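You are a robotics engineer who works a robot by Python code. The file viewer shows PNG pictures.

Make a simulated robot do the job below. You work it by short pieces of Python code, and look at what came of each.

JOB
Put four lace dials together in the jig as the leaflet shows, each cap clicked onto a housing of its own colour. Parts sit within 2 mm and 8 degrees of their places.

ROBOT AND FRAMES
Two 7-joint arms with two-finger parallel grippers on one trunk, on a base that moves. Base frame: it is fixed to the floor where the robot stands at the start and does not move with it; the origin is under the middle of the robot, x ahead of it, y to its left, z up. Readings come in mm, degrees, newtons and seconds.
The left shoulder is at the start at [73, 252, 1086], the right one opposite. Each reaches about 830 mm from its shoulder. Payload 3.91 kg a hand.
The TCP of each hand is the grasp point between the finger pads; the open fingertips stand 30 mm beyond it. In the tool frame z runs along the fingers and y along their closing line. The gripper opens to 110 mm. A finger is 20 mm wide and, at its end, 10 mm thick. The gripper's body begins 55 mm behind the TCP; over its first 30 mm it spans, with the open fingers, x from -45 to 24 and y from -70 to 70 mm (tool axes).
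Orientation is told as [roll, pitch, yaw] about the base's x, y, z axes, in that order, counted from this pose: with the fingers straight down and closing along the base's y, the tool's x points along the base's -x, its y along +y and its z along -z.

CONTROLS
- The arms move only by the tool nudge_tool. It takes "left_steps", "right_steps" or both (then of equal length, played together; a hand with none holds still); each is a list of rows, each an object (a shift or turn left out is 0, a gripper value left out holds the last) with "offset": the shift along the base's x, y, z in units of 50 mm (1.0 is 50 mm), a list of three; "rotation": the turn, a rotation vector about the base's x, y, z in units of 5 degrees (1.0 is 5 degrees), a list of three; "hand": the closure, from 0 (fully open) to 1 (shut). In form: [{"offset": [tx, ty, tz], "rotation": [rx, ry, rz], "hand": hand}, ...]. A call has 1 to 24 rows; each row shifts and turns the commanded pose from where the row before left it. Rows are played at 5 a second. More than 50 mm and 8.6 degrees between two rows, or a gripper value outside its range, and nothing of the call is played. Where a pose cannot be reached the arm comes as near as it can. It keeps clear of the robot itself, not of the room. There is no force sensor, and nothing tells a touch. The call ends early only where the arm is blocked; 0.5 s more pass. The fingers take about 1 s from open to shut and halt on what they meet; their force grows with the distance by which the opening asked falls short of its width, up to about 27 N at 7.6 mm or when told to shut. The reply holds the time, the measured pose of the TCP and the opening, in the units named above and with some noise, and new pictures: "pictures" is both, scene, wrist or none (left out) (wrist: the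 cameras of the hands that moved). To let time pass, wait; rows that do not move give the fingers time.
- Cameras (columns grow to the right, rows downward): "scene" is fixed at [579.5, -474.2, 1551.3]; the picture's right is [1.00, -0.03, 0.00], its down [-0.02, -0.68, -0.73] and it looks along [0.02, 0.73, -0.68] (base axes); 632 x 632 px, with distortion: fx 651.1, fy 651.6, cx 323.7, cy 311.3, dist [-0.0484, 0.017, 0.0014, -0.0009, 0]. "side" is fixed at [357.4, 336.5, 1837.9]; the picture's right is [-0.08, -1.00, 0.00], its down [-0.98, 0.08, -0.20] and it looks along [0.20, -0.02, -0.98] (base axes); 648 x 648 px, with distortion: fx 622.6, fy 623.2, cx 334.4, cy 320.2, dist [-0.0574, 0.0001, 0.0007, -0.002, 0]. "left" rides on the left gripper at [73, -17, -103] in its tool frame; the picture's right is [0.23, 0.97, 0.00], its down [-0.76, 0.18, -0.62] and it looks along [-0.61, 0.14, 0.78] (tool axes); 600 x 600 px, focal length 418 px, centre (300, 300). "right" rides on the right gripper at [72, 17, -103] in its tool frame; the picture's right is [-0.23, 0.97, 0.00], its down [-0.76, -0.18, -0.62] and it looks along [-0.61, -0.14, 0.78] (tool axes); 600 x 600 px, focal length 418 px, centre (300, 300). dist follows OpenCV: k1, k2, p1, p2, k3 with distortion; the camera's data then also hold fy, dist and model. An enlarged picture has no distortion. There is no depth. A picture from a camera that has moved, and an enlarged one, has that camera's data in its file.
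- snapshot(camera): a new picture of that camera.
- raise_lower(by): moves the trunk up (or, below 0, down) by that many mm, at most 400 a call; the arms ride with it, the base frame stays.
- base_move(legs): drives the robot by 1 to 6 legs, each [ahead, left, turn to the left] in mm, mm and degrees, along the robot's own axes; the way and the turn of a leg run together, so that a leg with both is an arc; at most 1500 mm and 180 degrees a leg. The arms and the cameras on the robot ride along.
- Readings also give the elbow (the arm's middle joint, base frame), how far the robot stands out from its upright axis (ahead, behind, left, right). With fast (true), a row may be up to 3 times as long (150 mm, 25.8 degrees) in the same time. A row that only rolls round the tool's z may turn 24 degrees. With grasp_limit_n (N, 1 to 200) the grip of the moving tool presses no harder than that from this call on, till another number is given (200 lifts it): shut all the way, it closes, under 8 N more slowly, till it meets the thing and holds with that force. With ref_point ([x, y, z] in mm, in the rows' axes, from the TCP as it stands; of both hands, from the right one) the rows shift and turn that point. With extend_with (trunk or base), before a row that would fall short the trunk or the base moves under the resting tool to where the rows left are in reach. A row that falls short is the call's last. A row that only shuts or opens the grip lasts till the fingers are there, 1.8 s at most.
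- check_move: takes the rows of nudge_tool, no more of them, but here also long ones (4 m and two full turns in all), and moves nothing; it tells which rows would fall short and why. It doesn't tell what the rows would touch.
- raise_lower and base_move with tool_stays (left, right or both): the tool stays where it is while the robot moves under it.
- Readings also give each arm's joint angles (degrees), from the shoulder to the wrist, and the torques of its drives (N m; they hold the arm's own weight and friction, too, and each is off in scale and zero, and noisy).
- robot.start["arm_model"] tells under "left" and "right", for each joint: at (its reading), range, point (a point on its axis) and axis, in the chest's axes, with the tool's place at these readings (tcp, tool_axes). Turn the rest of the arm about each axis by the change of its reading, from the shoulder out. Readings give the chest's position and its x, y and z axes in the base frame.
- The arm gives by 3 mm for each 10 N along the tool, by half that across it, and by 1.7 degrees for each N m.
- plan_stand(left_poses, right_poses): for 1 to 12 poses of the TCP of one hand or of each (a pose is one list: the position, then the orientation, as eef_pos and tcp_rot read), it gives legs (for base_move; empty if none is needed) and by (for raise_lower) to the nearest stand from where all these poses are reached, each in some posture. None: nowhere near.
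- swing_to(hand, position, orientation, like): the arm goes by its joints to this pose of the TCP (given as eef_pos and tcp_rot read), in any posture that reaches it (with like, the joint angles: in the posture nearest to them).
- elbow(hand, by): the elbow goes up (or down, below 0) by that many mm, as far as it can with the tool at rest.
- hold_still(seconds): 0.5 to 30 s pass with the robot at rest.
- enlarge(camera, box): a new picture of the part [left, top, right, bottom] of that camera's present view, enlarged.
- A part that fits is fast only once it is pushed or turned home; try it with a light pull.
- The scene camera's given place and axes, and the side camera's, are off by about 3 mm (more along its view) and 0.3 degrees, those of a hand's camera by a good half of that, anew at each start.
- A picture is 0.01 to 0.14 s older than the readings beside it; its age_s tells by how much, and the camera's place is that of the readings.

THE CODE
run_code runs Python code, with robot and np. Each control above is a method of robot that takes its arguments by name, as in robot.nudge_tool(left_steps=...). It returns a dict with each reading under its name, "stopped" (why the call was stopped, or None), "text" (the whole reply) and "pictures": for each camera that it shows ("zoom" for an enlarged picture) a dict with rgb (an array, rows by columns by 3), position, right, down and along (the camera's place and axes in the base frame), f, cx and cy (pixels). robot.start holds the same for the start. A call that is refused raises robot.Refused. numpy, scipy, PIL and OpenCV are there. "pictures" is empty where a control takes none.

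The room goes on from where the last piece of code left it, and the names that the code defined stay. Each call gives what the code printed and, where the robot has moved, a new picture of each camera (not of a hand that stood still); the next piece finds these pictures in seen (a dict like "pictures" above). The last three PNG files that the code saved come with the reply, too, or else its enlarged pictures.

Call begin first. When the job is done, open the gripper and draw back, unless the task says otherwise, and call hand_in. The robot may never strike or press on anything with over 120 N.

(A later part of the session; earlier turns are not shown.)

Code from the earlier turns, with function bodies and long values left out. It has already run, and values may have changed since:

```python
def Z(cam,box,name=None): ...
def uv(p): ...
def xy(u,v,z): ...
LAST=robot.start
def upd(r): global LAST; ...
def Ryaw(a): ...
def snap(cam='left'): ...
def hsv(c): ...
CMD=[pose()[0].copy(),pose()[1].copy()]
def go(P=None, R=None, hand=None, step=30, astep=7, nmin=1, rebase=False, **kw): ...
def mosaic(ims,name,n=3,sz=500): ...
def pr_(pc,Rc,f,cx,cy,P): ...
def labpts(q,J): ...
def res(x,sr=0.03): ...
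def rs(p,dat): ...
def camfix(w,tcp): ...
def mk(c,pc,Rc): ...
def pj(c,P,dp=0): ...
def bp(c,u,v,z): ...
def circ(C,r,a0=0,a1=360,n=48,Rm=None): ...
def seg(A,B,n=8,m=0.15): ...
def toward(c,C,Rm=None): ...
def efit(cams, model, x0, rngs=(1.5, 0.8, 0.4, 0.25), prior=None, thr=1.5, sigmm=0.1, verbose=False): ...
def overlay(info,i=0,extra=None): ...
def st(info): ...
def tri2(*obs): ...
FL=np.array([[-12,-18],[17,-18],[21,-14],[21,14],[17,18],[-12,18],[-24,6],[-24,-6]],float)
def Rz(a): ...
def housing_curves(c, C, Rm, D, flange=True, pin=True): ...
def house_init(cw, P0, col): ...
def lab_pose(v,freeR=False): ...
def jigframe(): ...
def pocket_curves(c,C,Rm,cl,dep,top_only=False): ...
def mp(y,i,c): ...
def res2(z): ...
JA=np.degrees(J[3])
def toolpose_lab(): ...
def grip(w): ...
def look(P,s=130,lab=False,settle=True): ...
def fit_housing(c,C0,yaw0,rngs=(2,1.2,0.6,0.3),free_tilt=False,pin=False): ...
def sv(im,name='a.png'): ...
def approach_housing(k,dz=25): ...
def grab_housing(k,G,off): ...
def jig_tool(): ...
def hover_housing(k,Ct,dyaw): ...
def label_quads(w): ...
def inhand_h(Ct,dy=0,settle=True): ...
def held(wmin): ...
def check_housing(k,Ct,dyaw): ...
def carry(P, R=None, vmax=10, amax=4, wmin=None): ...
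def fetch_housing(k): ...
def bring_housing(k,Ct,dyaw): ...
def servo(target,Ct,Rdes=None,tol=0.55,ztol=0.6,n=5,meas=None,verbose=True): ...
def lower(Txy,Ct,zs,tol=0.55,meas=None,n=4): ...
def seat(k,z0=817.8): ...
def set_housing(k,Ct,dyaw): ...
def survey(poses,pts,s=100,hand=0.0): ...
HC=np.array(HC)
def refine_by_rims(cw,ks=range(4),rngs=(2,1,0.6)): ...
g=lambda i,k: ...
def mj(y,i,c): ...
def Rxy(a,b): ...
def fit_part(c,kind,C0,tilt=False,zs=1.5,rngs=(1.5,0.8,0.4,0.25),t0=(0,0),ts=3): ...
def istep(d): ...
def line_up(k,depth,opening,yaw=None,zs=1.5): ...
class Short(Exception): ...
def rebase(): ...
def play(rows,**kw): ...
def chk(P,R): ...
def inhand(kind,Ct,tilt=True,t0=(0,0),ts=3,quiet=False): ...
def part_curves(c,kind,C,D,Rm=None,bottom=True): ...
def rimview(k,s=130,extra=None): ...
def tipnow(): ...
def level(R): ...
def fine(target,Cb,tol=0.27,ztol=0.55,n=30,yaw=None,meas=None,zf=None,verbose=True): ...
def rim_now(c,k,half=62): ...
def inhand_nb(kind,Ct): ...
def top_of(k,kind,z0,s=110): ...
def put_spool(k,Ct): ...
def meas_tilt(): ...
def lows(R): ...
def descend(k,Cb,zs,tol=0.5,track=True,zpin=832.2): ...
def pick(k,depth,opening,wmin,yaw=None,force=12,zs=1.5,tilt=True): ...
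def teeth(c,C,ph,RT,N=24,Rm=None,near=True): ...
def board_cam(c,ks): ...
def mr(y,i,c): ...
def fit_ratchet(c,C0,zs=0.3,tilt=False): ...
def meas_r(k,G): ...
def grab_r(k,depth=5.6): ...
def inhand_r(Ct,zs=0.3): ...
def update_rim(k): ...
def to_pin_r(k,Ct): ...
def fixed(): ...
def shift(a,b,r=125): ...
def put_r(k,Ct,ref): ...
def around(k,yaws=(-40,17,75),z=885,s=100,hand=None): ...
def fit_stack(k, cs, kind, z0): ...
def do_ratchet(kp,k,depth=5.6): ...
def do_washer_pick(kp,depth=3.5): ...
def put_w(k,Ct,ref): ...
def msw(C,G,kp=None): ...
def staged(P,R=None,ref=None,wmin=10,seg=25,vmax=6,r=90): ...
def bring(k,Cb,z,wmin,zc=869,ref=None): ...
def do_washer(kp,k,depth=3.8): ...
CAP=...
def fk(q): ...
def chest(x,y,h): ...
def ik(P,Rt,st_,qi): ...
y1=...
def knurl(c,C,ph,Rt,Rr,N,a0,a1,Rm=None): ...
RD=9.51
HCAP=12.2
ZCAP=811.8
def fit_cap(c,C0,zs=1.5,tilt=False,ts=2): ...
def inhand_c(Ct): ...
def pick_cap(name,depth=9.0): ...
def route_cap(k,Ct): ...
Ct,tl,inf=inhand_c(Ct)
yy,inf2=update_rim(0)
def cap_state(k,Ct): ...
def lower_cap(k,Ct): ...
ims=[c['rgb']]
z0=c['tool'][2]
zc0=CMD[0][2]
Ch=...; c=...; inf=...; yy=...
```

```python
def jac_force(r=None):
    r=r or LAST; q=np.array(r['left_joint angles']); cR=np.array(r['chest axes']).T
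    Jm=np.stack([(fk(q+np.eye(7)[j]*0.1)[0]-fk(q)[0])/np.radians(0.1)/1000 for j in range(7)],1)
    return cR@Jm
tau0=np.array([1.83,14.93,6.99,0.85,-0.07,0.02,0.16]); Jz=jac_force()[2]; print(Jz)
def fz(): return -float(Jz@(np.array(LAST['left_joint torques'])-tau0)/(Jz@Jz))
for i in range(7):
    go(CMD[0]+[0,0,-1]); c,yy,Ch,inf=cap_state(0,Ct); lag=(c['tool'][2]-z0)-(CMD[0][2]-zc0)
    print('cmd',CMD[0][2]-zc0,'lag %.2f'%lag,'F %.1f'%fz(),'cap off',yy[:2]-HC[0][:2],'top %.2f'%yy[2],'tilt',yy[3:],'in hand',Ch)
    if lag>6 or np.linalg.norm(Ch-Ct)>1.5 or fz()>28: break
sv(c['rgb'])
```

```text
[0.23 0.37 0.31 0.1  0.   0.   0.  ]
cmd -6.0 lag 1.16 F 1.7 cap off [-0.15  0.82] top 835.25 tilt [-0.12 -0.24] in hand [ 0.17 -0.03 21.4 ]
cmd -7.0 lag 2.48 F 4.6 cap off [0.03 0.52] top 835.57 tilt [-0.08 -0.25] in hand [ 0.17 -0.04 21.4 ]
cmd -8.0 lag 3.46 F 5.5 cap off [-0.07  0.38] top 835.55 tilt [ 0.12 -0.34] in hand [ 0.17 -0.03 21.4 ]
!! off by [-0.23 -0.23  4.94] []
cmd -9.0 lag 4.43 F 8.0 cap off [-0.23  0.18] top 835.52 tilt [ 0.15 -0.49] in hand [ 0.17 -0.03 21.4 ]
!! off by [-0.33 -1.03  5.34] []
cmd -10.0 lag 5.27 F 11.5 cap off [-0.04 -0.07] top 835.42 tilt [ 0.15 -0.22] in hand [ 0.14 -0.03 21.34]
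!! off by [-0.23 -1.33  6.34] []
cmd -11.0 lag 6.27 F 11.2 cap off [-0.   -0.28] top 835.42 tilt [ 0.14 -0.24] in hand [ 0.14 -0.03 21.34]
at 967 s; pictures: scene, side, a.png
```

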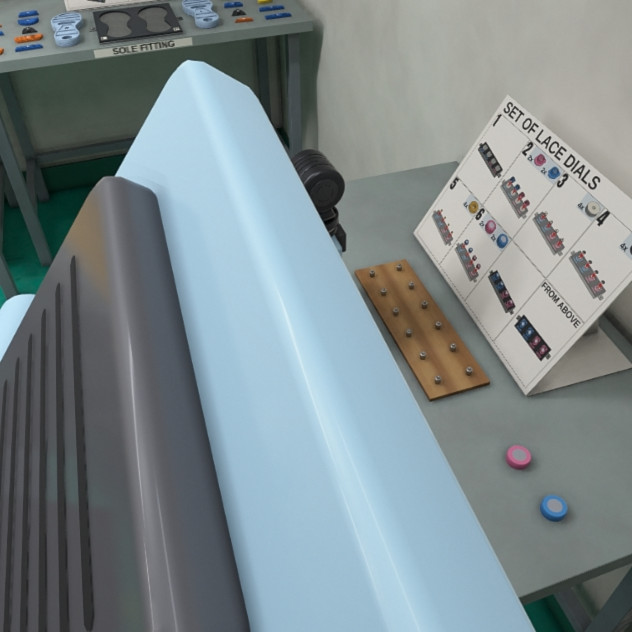

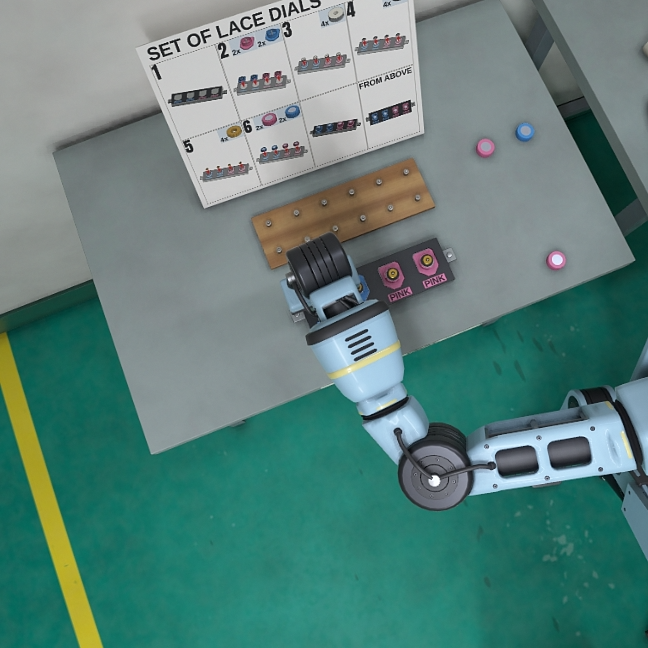

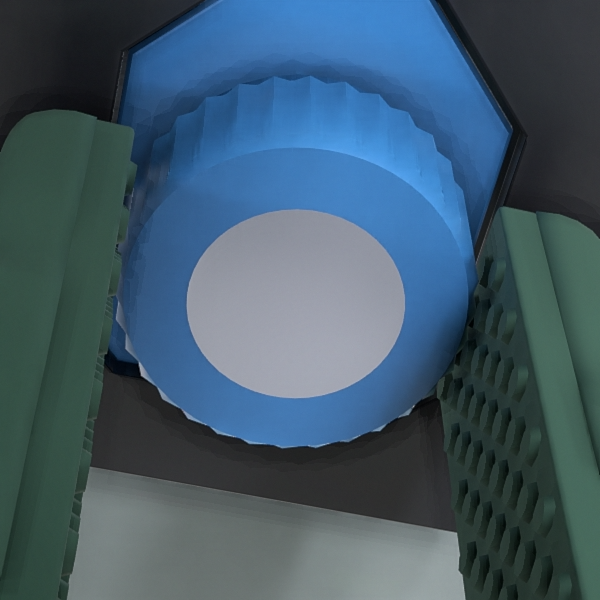

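```python
def flange_now(c,k,xy0):
    # nose edges of the flange; z free, xy tied to the cap
    def m(y,i,c):
        C=y[:3]; Rm=Rz(y[3]); out=[]
        for j in (5,6,7):
            A=Rm@np.r_[FL[j],0]+C; B=Rm@np.r_[FL[(j+1)%8],0]+C; out.append((*seg(A,B,10),None))
        return out
    return efit([c],m,np.r_[xy0,817.3,JA],rngs=(1,0.6,0.3),prior=lambda y:np.r_[(y[:2]-xy0)/0.2])
def big(): return Z('left',[215,135,385,305])['rgb']
ims=[big()]; tops=[]
for dz in (3,2,1,1,1,1,1):
    go(CMD[0]+[0,0,dz]); c,yy,Ch,inf=cap_state(0,Ct)
    print('cmd',CMD[0][2]-zc0,'F %.1f'%fz(),'top %.2f'%yy[2],'in hand',Ch)
    if yy[2]>836.9: break
ims.append(big())
d=np.abs(ims[0].astype(int)-ims[1].astype(int)).clip(0,80).astype(np.uint8)*3
mosaic(ims+[d],'a.png',n=3,sz=600)
```

```text
cmd -8.0 F 7.5 top 835.42 in hand [ 0.14 -0.04 21.33]
cmd -6.0 F 4.7 top 835.60 in hand [ 0.14 -0.03 21.33]
cmd -5.0 F 1.8 top 835.72 in hand [ 0.15 -0.03 21.32]
cmd -4.0 F 0.2 top 835.88 in hand [ 0.14 -0.03 21.32]
cmd -3.0 F -1.0 top 836.82 in hand [ 0.14 -0.03 21.34]
cmd -2.0 F 0.2 top 837.90 in hand [ 0.14 -0.03 21.33]
at 973 s; pictures: scene, side, a.png
```

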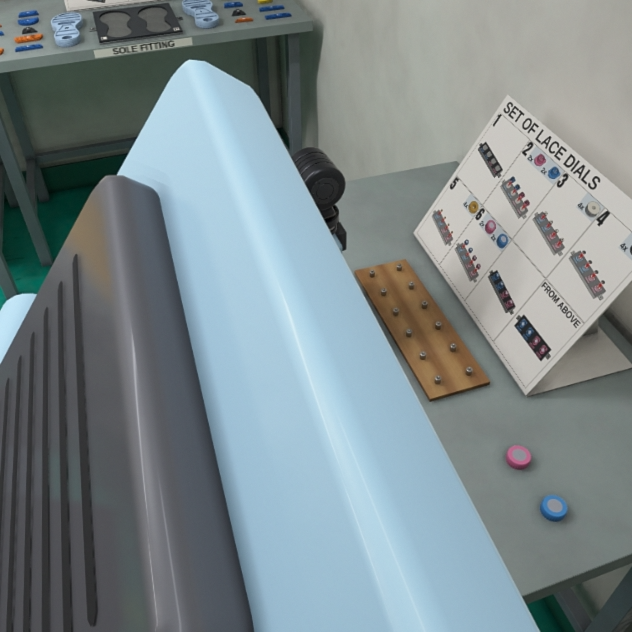

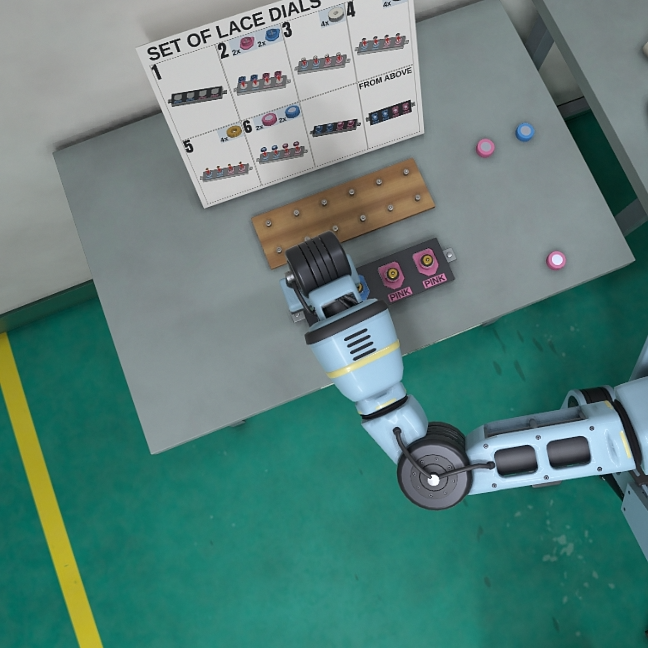

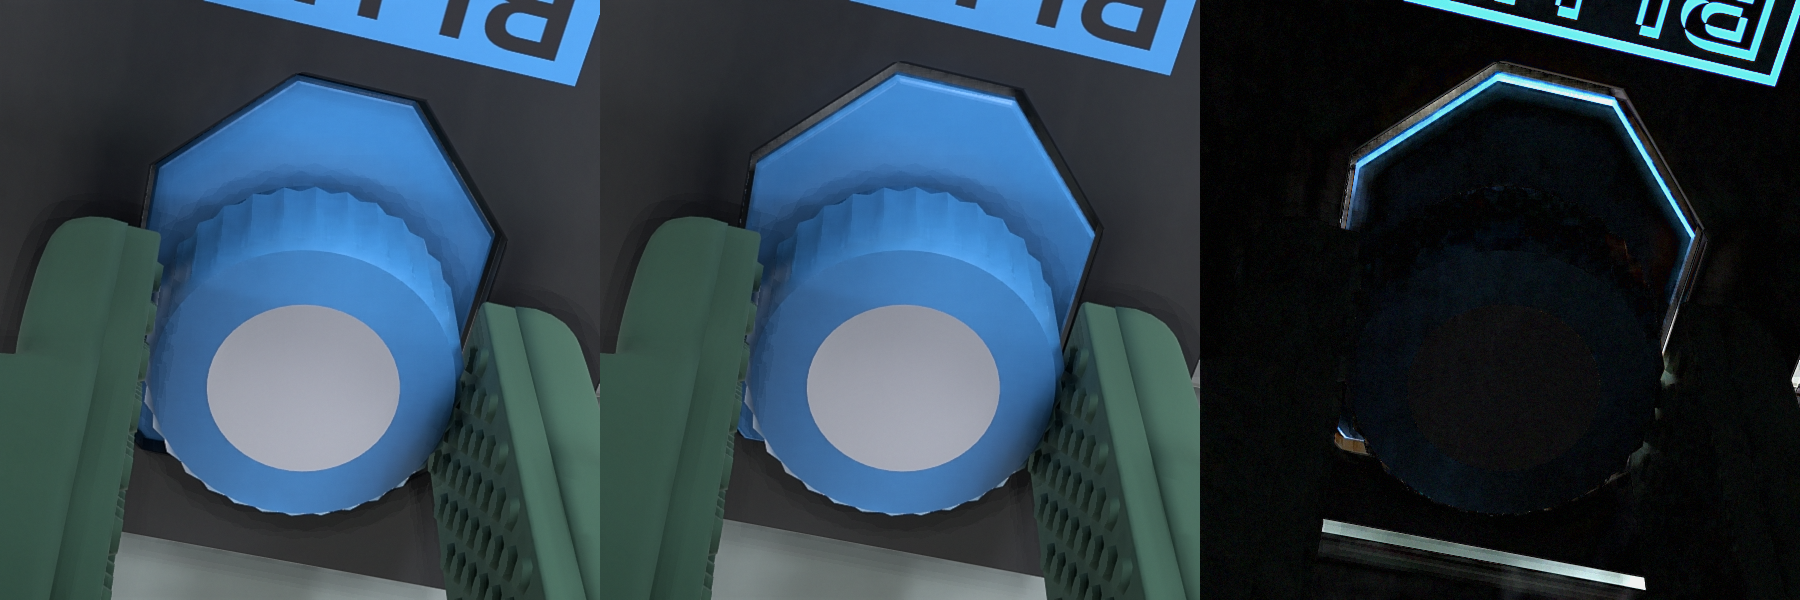

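```python
import inspect
import os,glob
print(os.getcwd(), sorted(glob.glob('*.png'),key=os.path.getmtime)[:80])
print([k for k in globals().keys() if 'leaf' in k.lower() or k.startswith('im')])
from PIL import Image
w=snap()
Image.fromarray(w['rgb']).save('now_w.png')
Image.fromarray(big()).save('now_big.png')
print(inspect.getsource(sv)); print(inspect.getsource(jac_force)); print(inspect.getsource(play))
```

```text
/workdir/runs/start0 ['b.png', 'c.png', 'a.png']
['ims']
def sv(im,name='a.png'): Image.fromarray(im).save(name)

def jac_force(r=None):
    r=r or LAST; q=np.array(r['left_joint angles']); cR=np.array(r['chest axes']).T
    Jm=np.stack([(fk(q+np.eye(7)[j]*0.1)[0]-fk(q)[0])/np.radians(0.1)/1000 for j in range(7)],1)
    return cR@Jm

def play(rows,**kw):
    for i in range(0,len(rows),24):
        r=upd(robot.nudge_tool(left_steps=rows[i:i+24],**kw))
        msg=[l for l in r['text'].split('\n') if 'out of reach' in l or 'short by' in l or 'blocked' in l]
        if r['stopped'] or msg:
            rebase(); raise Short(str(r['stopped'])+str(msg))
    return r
at 973 s; pictures: now_w.png, now_big.png
```

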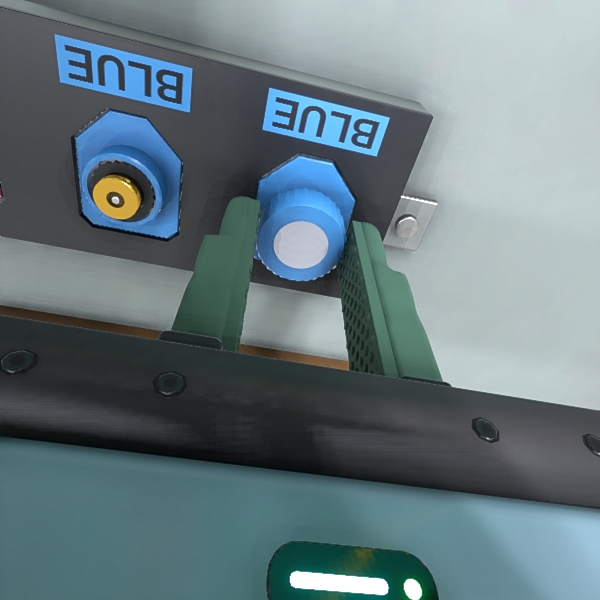

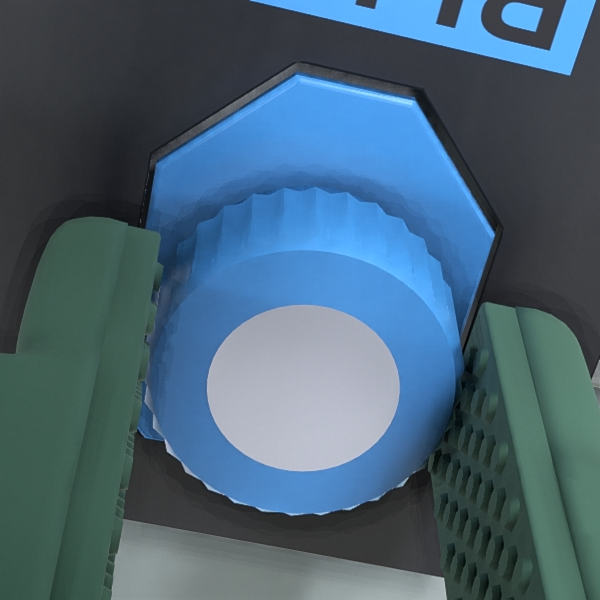

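```python
r=robot.snapshot(camera='side'); Image.fromarray(r['pictures']['side']['rgb']).save('a.png')
Image.fromarray(robot.start['pictures']['scene']['rgb']).save('b.png')
Image.fromarray(robot.start['pictures']['side']['rgb']).save('c.png')
print(type(ims), len(ims)); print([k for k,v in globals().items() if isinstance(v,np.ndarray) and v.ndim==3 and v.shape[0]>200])
```

```text
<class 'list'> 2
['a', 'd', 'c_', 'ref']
at 973 s; pictures: a.png, b.png, c.png
```

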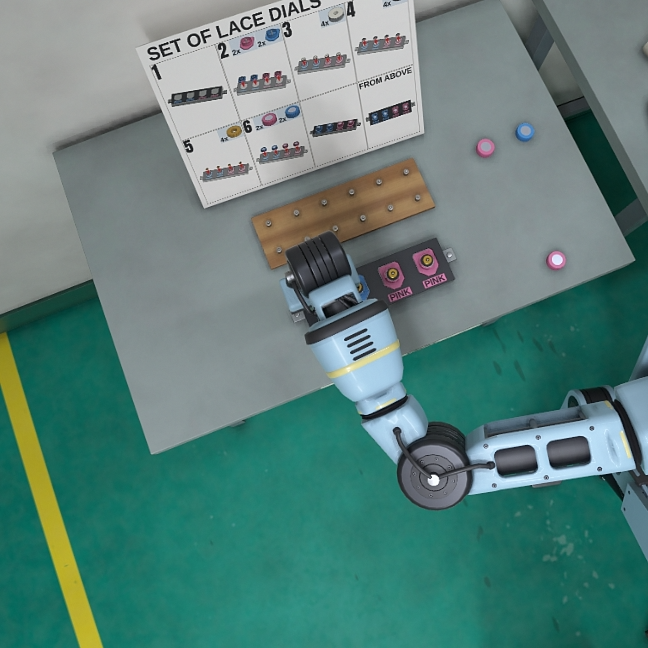

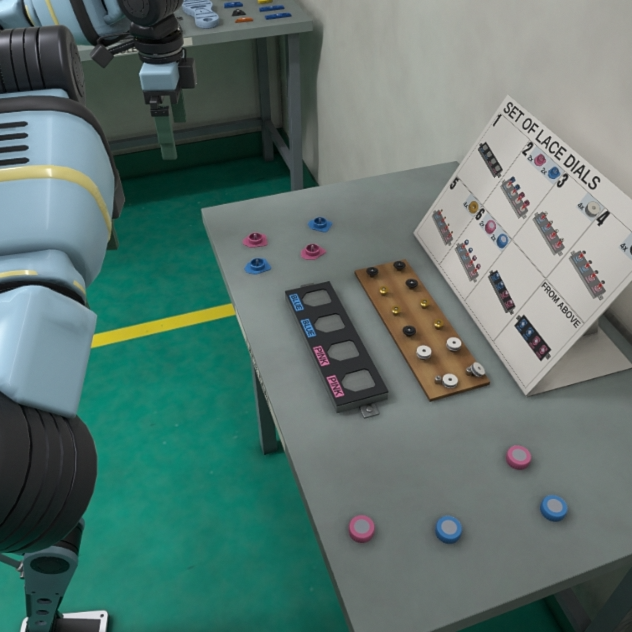

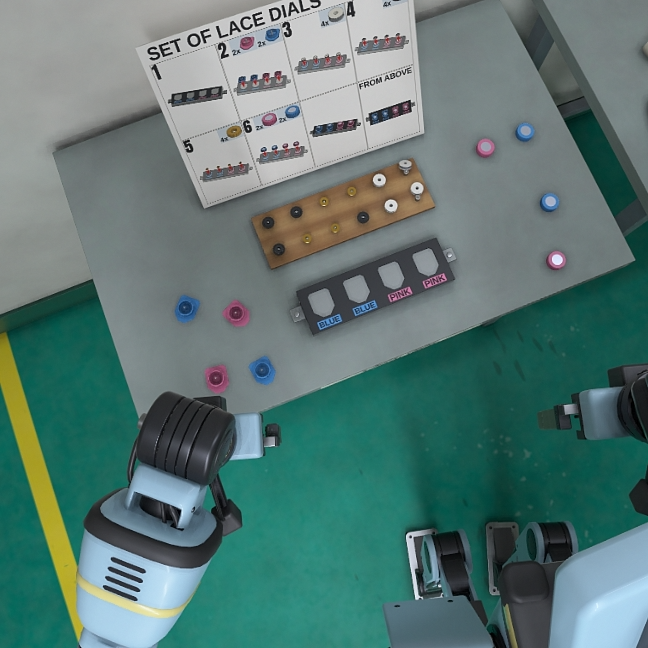

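```python
for n,b in zip('abc',[[240,95,320,175],[300,90,370,160],[355,75,425,145]]):
    Image.fromarray(robot.enlarge(camera='side',box=b)['pictures']['zoom']['rgb']).save(n+'.png')
```

```text
at 973 s; pictures: a.png, b.png, c.png
```

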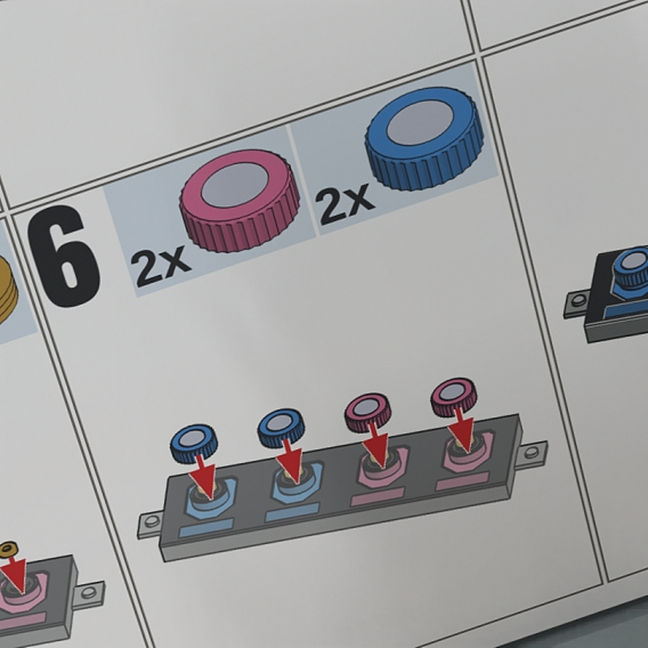

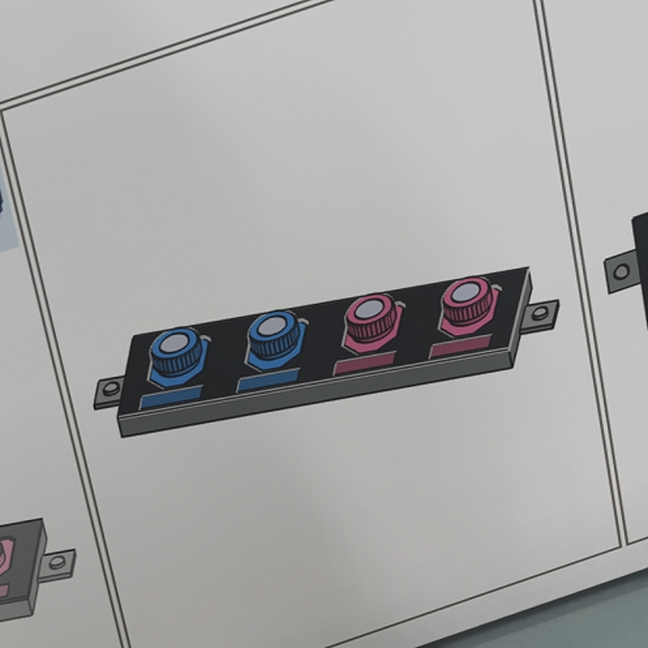

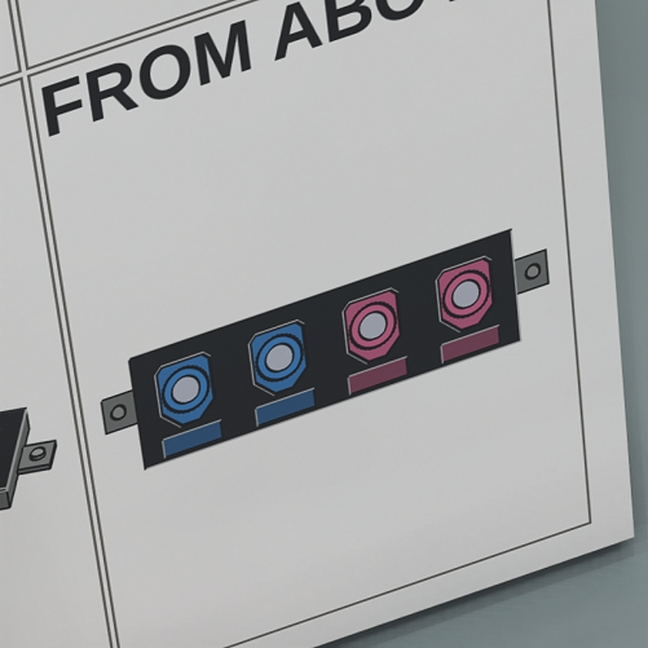

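```python
import cv2
upd(robot.hold_still(seconds=0.5))
A=big(); c,yy,ih,inf=cap_state(0,Ct); print(yy,ih,fz())
go(CMD[0]+[0,0,1],nmin=2); upd(robot.hold_still(seconds=0.5)); B=big(); c,yy,ih,inf=cap_state(0,Ct); print(yy,ih,fz())
go(CMD[0]+[0,0,1],nmin=2); upd(robot.hold_still(seconds=0.5)); C_=big(); c,yy,ih,inf=cap_state(0,Ct); print(yy,ih,fz())
def cmp(A,B):
    ga=cv2.cvtColor(A,cv2.COLOR_RGB2GRAY); gb=cv2.cvtColor(B,cv2.COLOR_RGB2GRAY)
    return np.dstack([ga,gb,gb])
sv(np.hstack([A,C_]),'a.png'); sv(np.hstack([cmp(A,B),cmp(A,C_)]),'b.png')
```

```text
[593.83 340.21 837.79  -0.11   0.03] [ 0.15 -0.03 21.32] -0.3848548795999541
[593.42 340.23 839.24  -0.09  -0.01] [ 0.14 -0.03 21.33] -0.2905008575512053
[593.51 340.25 840.15  -0.12   0.09] [ 0.14 -0.03 21.33] -0.5605217252330301
at 977 s; pictures: scene, side, a.png, b.png
```

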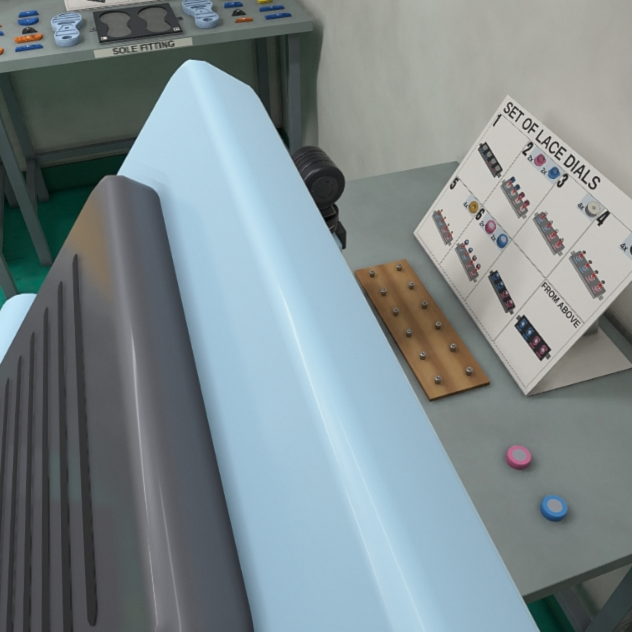

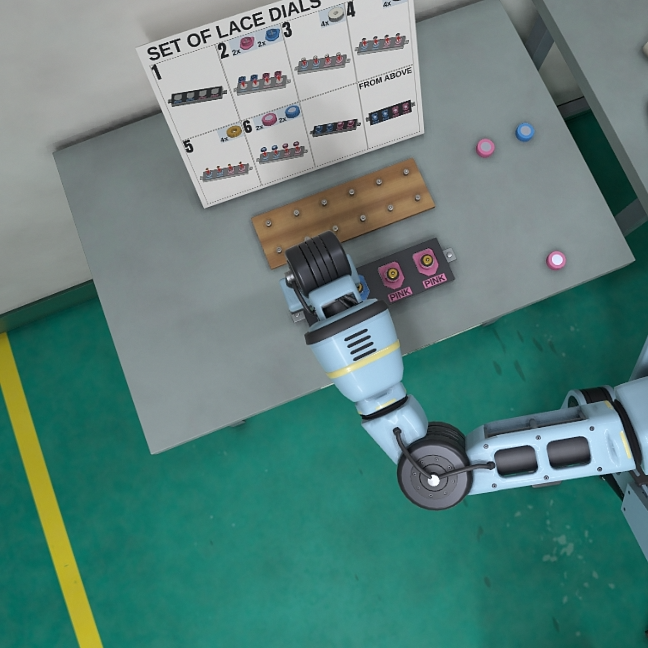

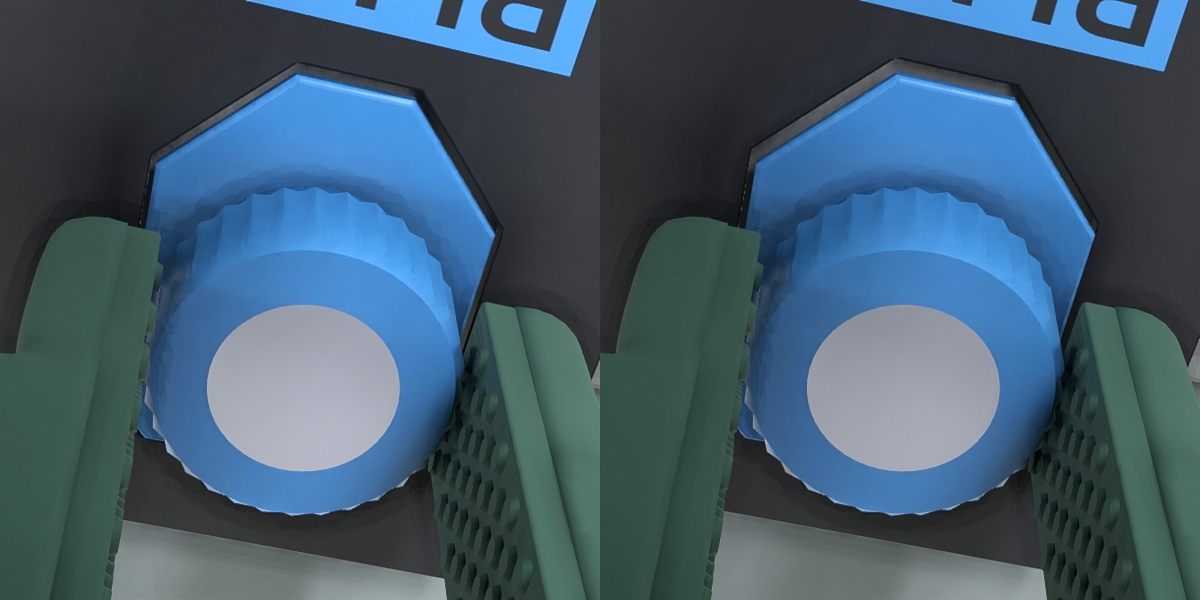

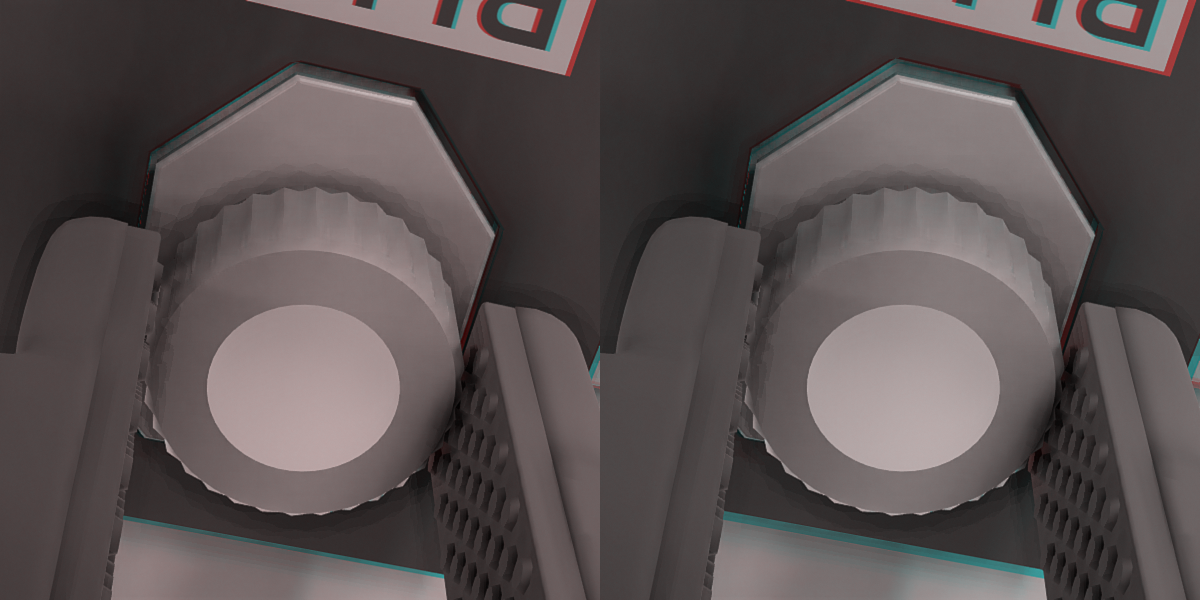

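```python
log=[]
for i in range(7):
    go(CMD[0]+[0,0,-1],nmin=2); c,yy,ih,inf=cap_state(0,Ct); print('cmd %.1f'%(CMD[0][2]-zc0),yy,ih,'F %.1f'%fz())
    log.append(big())
    if fz()>5: break
sv(np.hstack([cmp(A,log[-3]),cmp(A,log[-1])]),'b.png')
```

```text
cmd -1.0 [593.48 340.23 839.2   -0.07   0.  ] [ 0.14 -0.03 21.33] F -0.1
cmd -2.0 [593.45 340.23 839.18  -0.08   0.  ] [ 0.14 -0.03 21.33] F -0.8
cmd -3.0 [593.64 341.02 837.67  -0.24  -0.1 ] [ 0.14 -0.04 21.34] F -1.2
cmd -4.0 [593.64 339.98 836.74  -0.2   -0.03] [ 0.15 -0.03 21.32] F -0.8
cmd -5.0 [593.74 340.84 835.88  -0.06   0.03] [ 0.14 -0.03 21.33] F 0.4
cmd -6.0 [593.86 339.75 835.69  -0.07  -0.03] [ 0.14 -0.03 21.33] F 2.2
cmd -7.0 [593.24 340.27 835.61  -0.12  -0.15] [ 0.14 -0.04 21.33] F 4.3
at 985 s; pictures: scene, left, side, b.png
```

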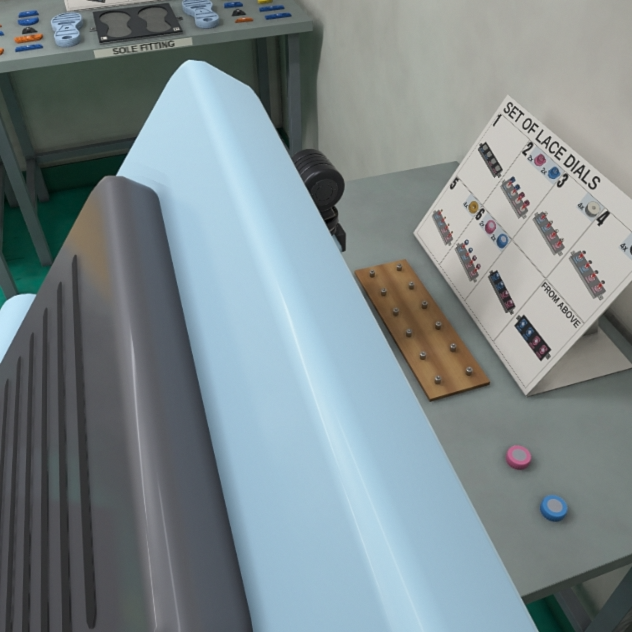

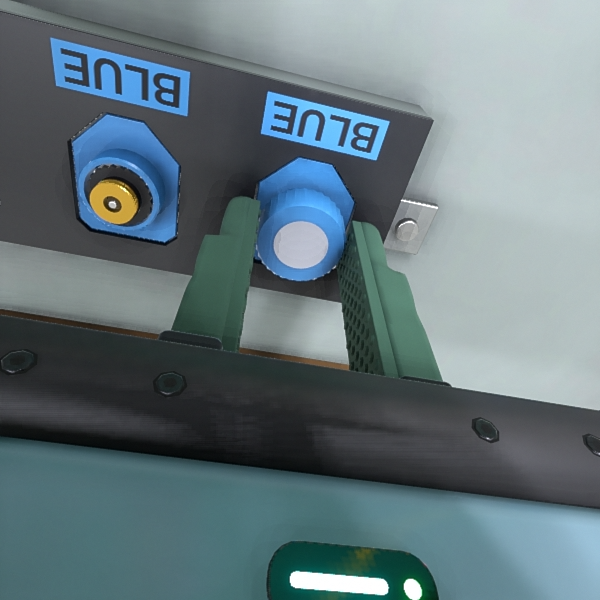

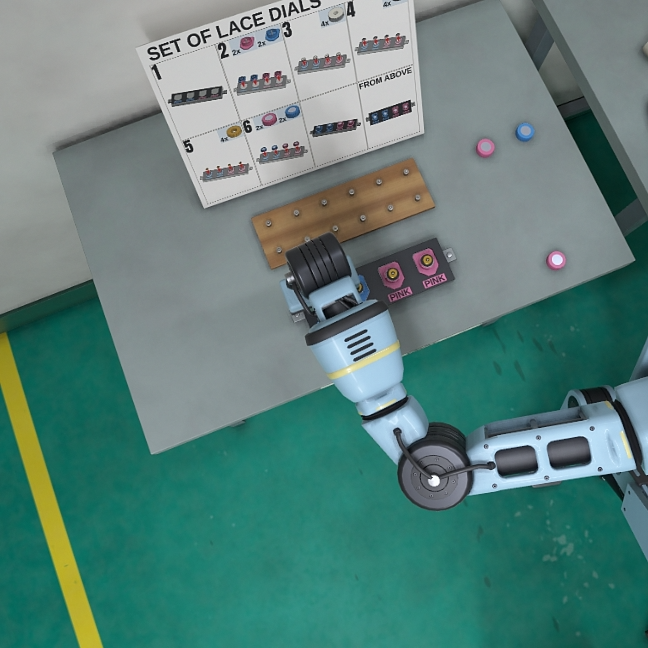

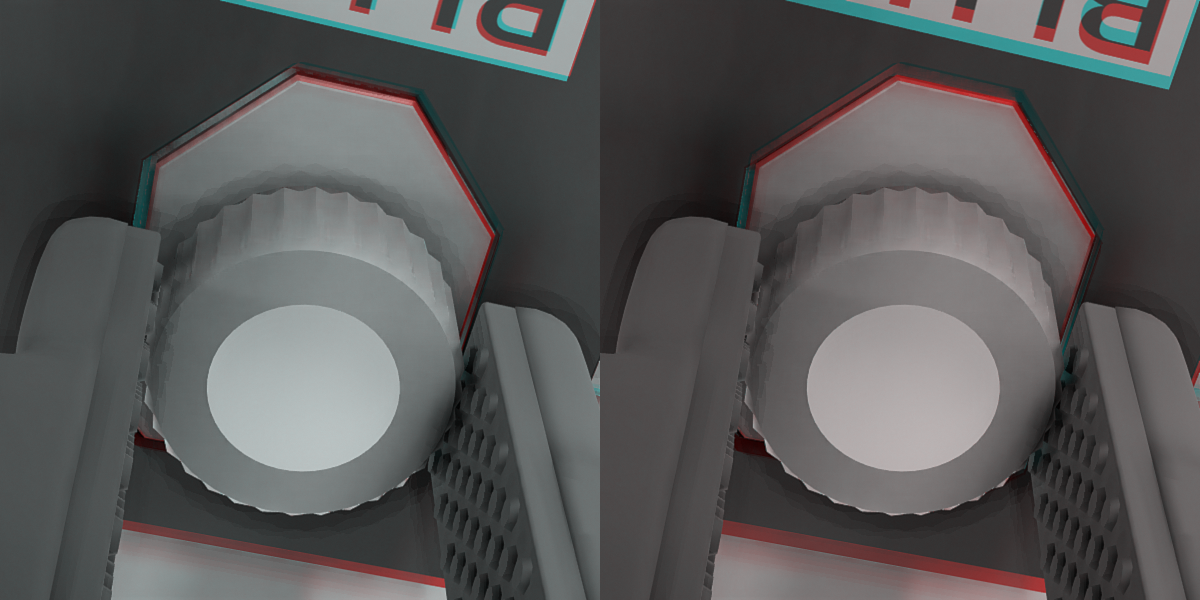

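```python
for i in range(11):
    go(CMD[0]+[0,0,-1],nmin=2); c,yy,ih,inf=cap_state(0,Ct); F=fz(); print('cmd %.1f'%(CMD[0][2]-zc0),yy,ih,'F %.1f'%F,'w',LAST['left_gripper_width'])
    if F>27 or ih[2]<19.8: break
P1=big()
sv(np.hstack([cmp(log[-1],P1),P1]),'b.png')
```

```text
cmd -8.0 [593.25 340.17 835.49  -0.02  -0.09] [ 0.14 -0.03 21.33] F 5.5 w 31.6
!! off by [-0.63 -0.83  4.64] []
cmd -9.0 [593.56 340.41 835.42  -0.08  -0.1 ] [ 0.14 -0.04 21.33] F 7.2 w 31.6
!! off by [-0.33 -0.53  5.54] []
cmd -10.0 [593.93 340.29 835.29   0.07   0.01] [ 0.14 -0.03 21.33] F 9.2 w 31.6
!! off by [ 0.17 -1.83  5.84] []
cmd -11.0 [594.15 340.12 835.3    0.05  -0.01] [ 0.14 -0.03 21.33] F 9.5 w 31.6
!! off by [ 1.57 -0.23  5.94] []
cmd -12.0 [594.39 339.95 835.43   0.09   0.04] [ 0.18 -0.02 20.04] F 11.3 w 31.5
!! off by [ 1.67 -0.23  6.74] []
cmd -13.0 [594.27 340.19 835.34   0.02  -0.04] [ 0.17 -0.04 20.01] F 11.5 w 31.5
!! off by [ 0.57 -0.93  7.04] []
cmd -14.0 [594.19 339.97 835.3    0.05  -0.16] [ 0.12 -0.03 18.97] F 12.3 w 31.5
at 992 s; pictures: scene, side, b.png
```

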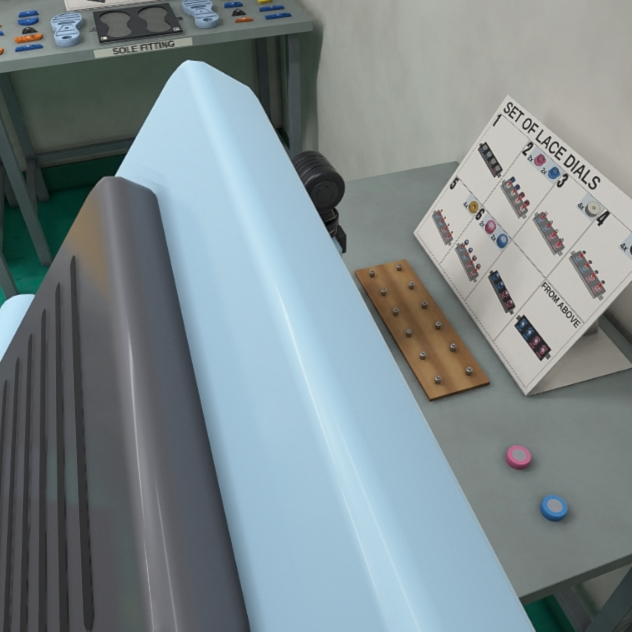

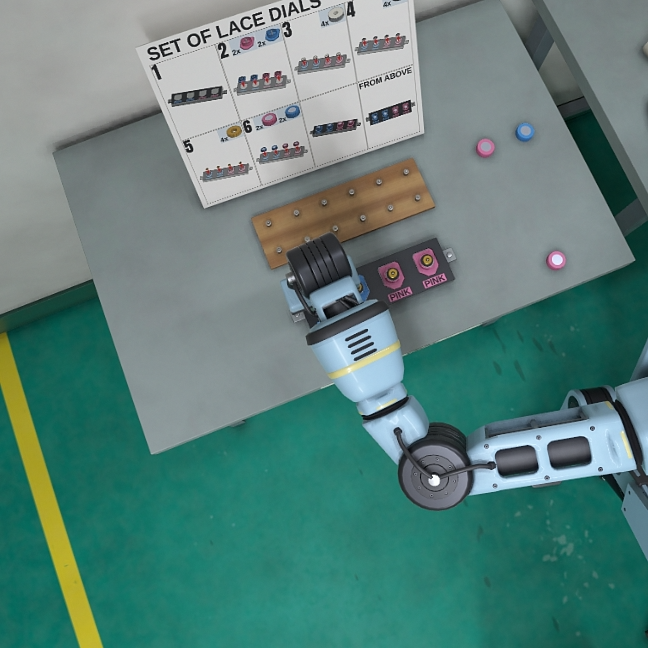

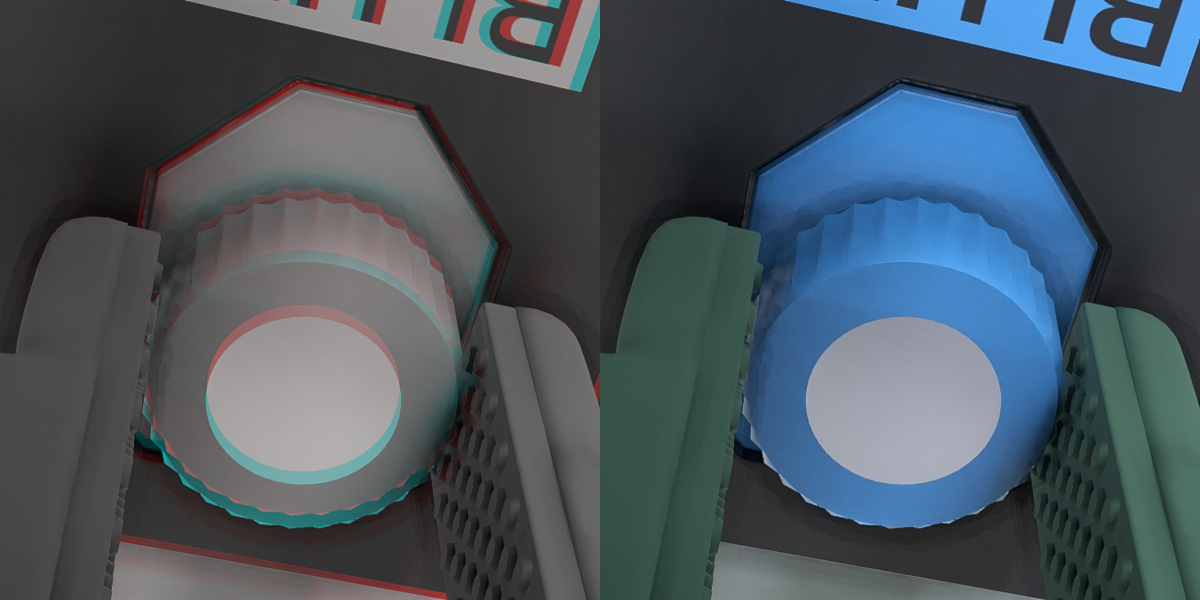

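```python
go(CMD[0]+[0,0,6],step=2); c,yy,ih,inf=cap_state(0,np.array([0.12,-0.03,19])); print(yy,ih,fz())
go(hand=grip(46)); upd(robot.hold_still(seconds=0.5))
c,yy,ih,inf=cap_state(0,ih); print('released',yy,ih,fz())
go(CMD[0]+[0,0,22],step=5)
c=look(np.r_[HC[0][:2],834],150,lab=True); yy,inf=fit_cap(c,np.r_[yy[:2],835.4],tilt=True,zs=3); print('free',yy,st(inf),c['tool'])
sv(overlay(inf),'a.png')
CT0=yy.copy()
go(hand=1.0); upd(robot.hold_still(seconds=0.5)); print(LAST['left_gripper_width'])
sv(snap()['rgb'],'b.png')
```

```text
[593.32 339.97 835.68  -0.12   0.13] [ 0.13 -0.03 18.95] 1.6489267108307613
released [593.33 339.94 835.93  -0.     0.1 ] [ 0.16 -0.05 17.82] -0.8875592306354096
free [593.15 340.06 836.49   0.04   0.09] inl 75/75/72 med 0.005 [593.22 340.17 876.76]
0.2
at 999 s; pictures: scene, left, side, a.png, b.png
```

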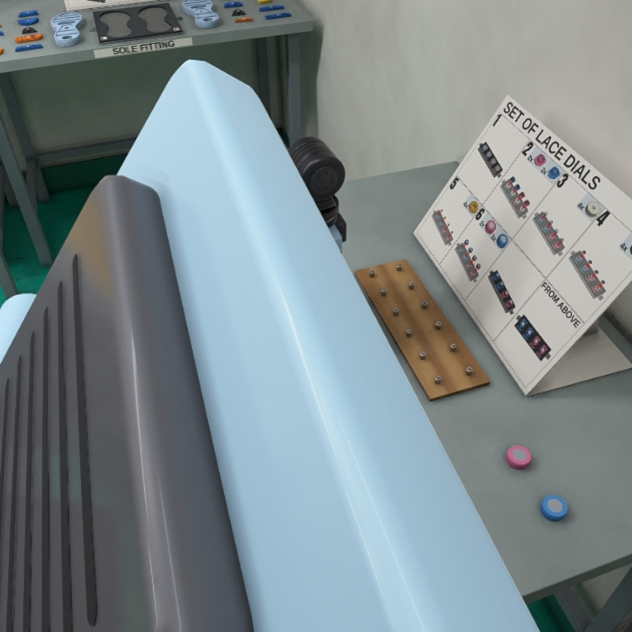

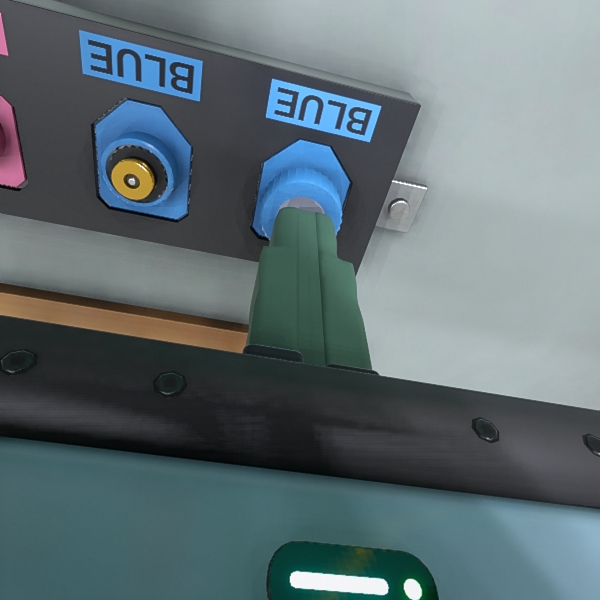

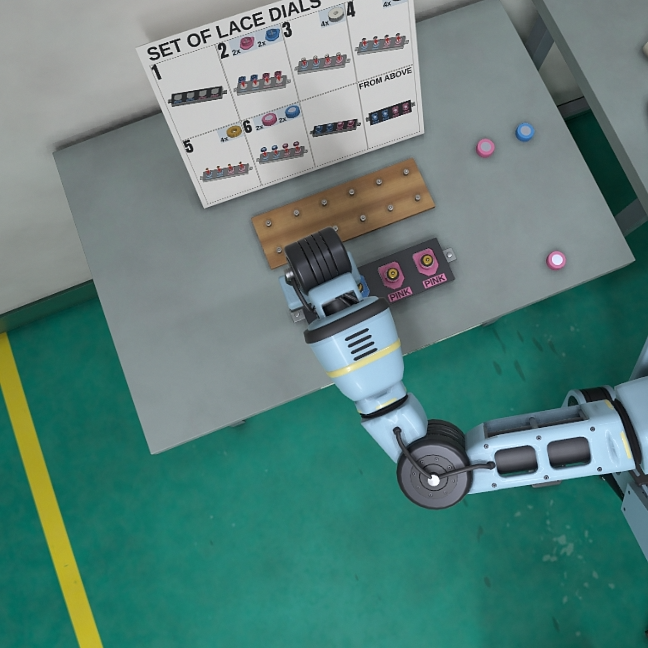

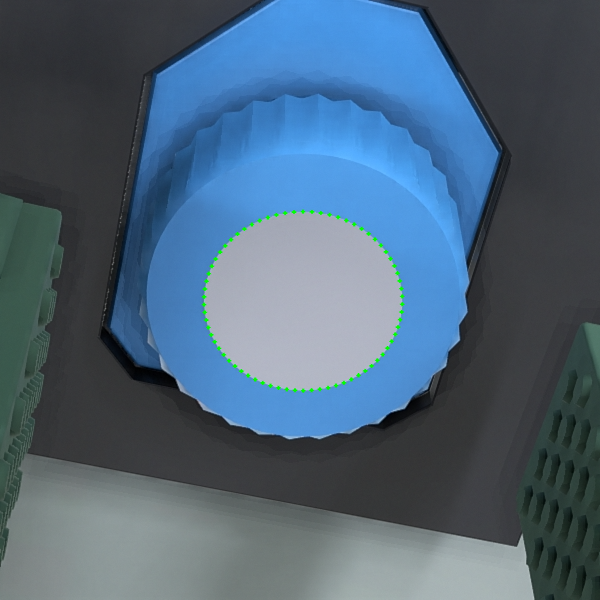

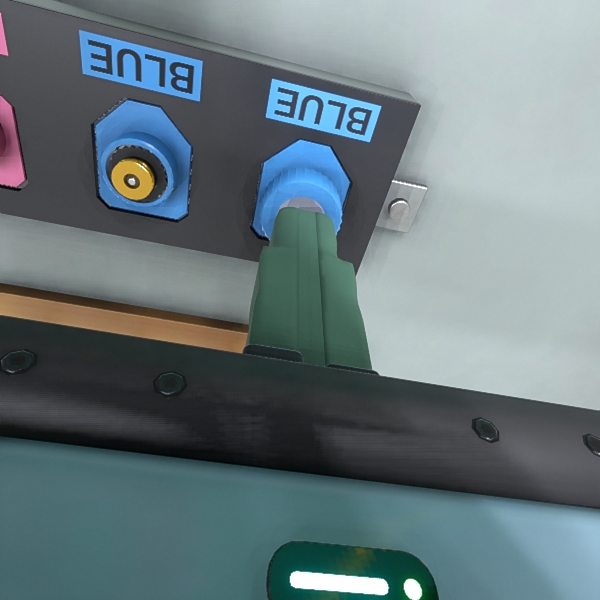

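```python
import io,contextlib
def quiet_go(*a,**k):
    with contextlib.redirect_stdout(io.StringIO()): return go(*a,**k)
def tip_press(k,Cxy,maxlag=12.5,st_=1):
    global tau0,Jz
    p,R=jig_tool(); e=np.r_[Cxy,839.5]-(p+R@[0,0,30]); print('to start',e); assert np.abs(e).max()<12
    go(CMD[0]+np.round(e),step=4)
    upd(robot.hold_still(seconds=0.5)); tau0=np.array(LAST['left_joint torques']); Jz=jac_force()[2]
    p,R=jig_tool(); t0=(p+R@[0,0,30]); zc=CMD[0][2]; print('tip',t0); out=[]
    for i in range(24):
        quiet_go(CMD[0]+[0,0,-st_],nmin=2); p,R=jig_tool(); t=p+R@[0,0,30]; lag=(t[2]-t0[2])-(CMD[0][2]-zc); F=fz()
        print('cmd %.0f tip %s lag %.1f F %.1f'%(CMD[0][2]-zc,t,lag,F)); out.append((CMD[0][2]-zc,t[2],lag,F))
        if lag>maxlag or F>40: break
    return zc,np.array(out)
zc,o=tip_press(0,CT0[:2])
Pp=big()
while CMD[0][2]<zc-0.5:
    quiet_go(CMD[0]+[0,0,min(2,zc-CMD[0][2])],nmin=2); p,R=jig_tool(); print('up cmd %.0f'%(CMD[0][2]-zc),p+R@[0,0,30],'F %.1f'%fz())
sv(Pp,'a.png')
```

```text
to start [-0.39  0.02 -6.82]
tip [593.69 339.97 839.22]
cmd -1 tip [593.64 339.93 838.14] lag -0.1 F -0.2
cmd -2 tip [593.46 340.07 837.71] lag 0.5 F 1.1
cmd -3 tip [593.57 339.94 836.25] lag 0.0 F 0.5
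cmd -4 tip [593.66 340.46 835.87] lag 0.6 F 3.8
cmd -5 tip [593.7  340.23 835.65] lag 1.4 F 4.6
cmd -6 tip [593.87 340.01 835.55] lag 2.3 F 6.8
cmd -7 tip [594.19 339.72 835.46] lag 3.2 F 8.1
cmd -8 tip [594.53 339.95 835.4 ] lag 4.2 F 9.1
cmd -9 tip [594.4  340.11 835.46] lag 5.2 F 11.9
cmd -10 tip [594.49 339.97 835.26] lag 6.0 F 14.2
cmd -11 tip [594.74 340.06 835.22] lag 7.0 F 13.9
cmd -12 tip [594.74 339.9  835.32] lag 8.1 F 15.6
cmd -13 tip [594.72 340.06 835.15] lag 8.9 F 18.3
cmd -14 tip [594.73 340.16 835.17] lag 10.0 F 18.7
cmd -15 tip [594.7  339.97 835.19] lag 11.0 F 20.5
cmd -16 tip [594.81 339.93 835.13] lag 11.9 F 21.0
cmd -17 tip [594.73 339.8  835.11] lag 12.9 F 23.9
up cmd -15 [594.73 340.   834.96] F 19.8
up cmd -13 [594.64 340.27 835.4 ] F 16.6
up cmd -11 [594.65 340.01 835.18] F 14.1
up cmd -9 [594.54 339.99 835.22] F 12.4
up cmd -7 [594.31 339.76 835.36] F 9.4
up cmd -5 [593.53 340.23 835.71] F 5.0
up cmd -3 [593.43 340.13 835.82] F 3.2
up cmd -1 [594.31 340.03 837.96] F -0.7
up cmd 0 [594.35 340.61 839.24] F 1.0
at 1030 s; pictures: scene, left, side, a.png
```

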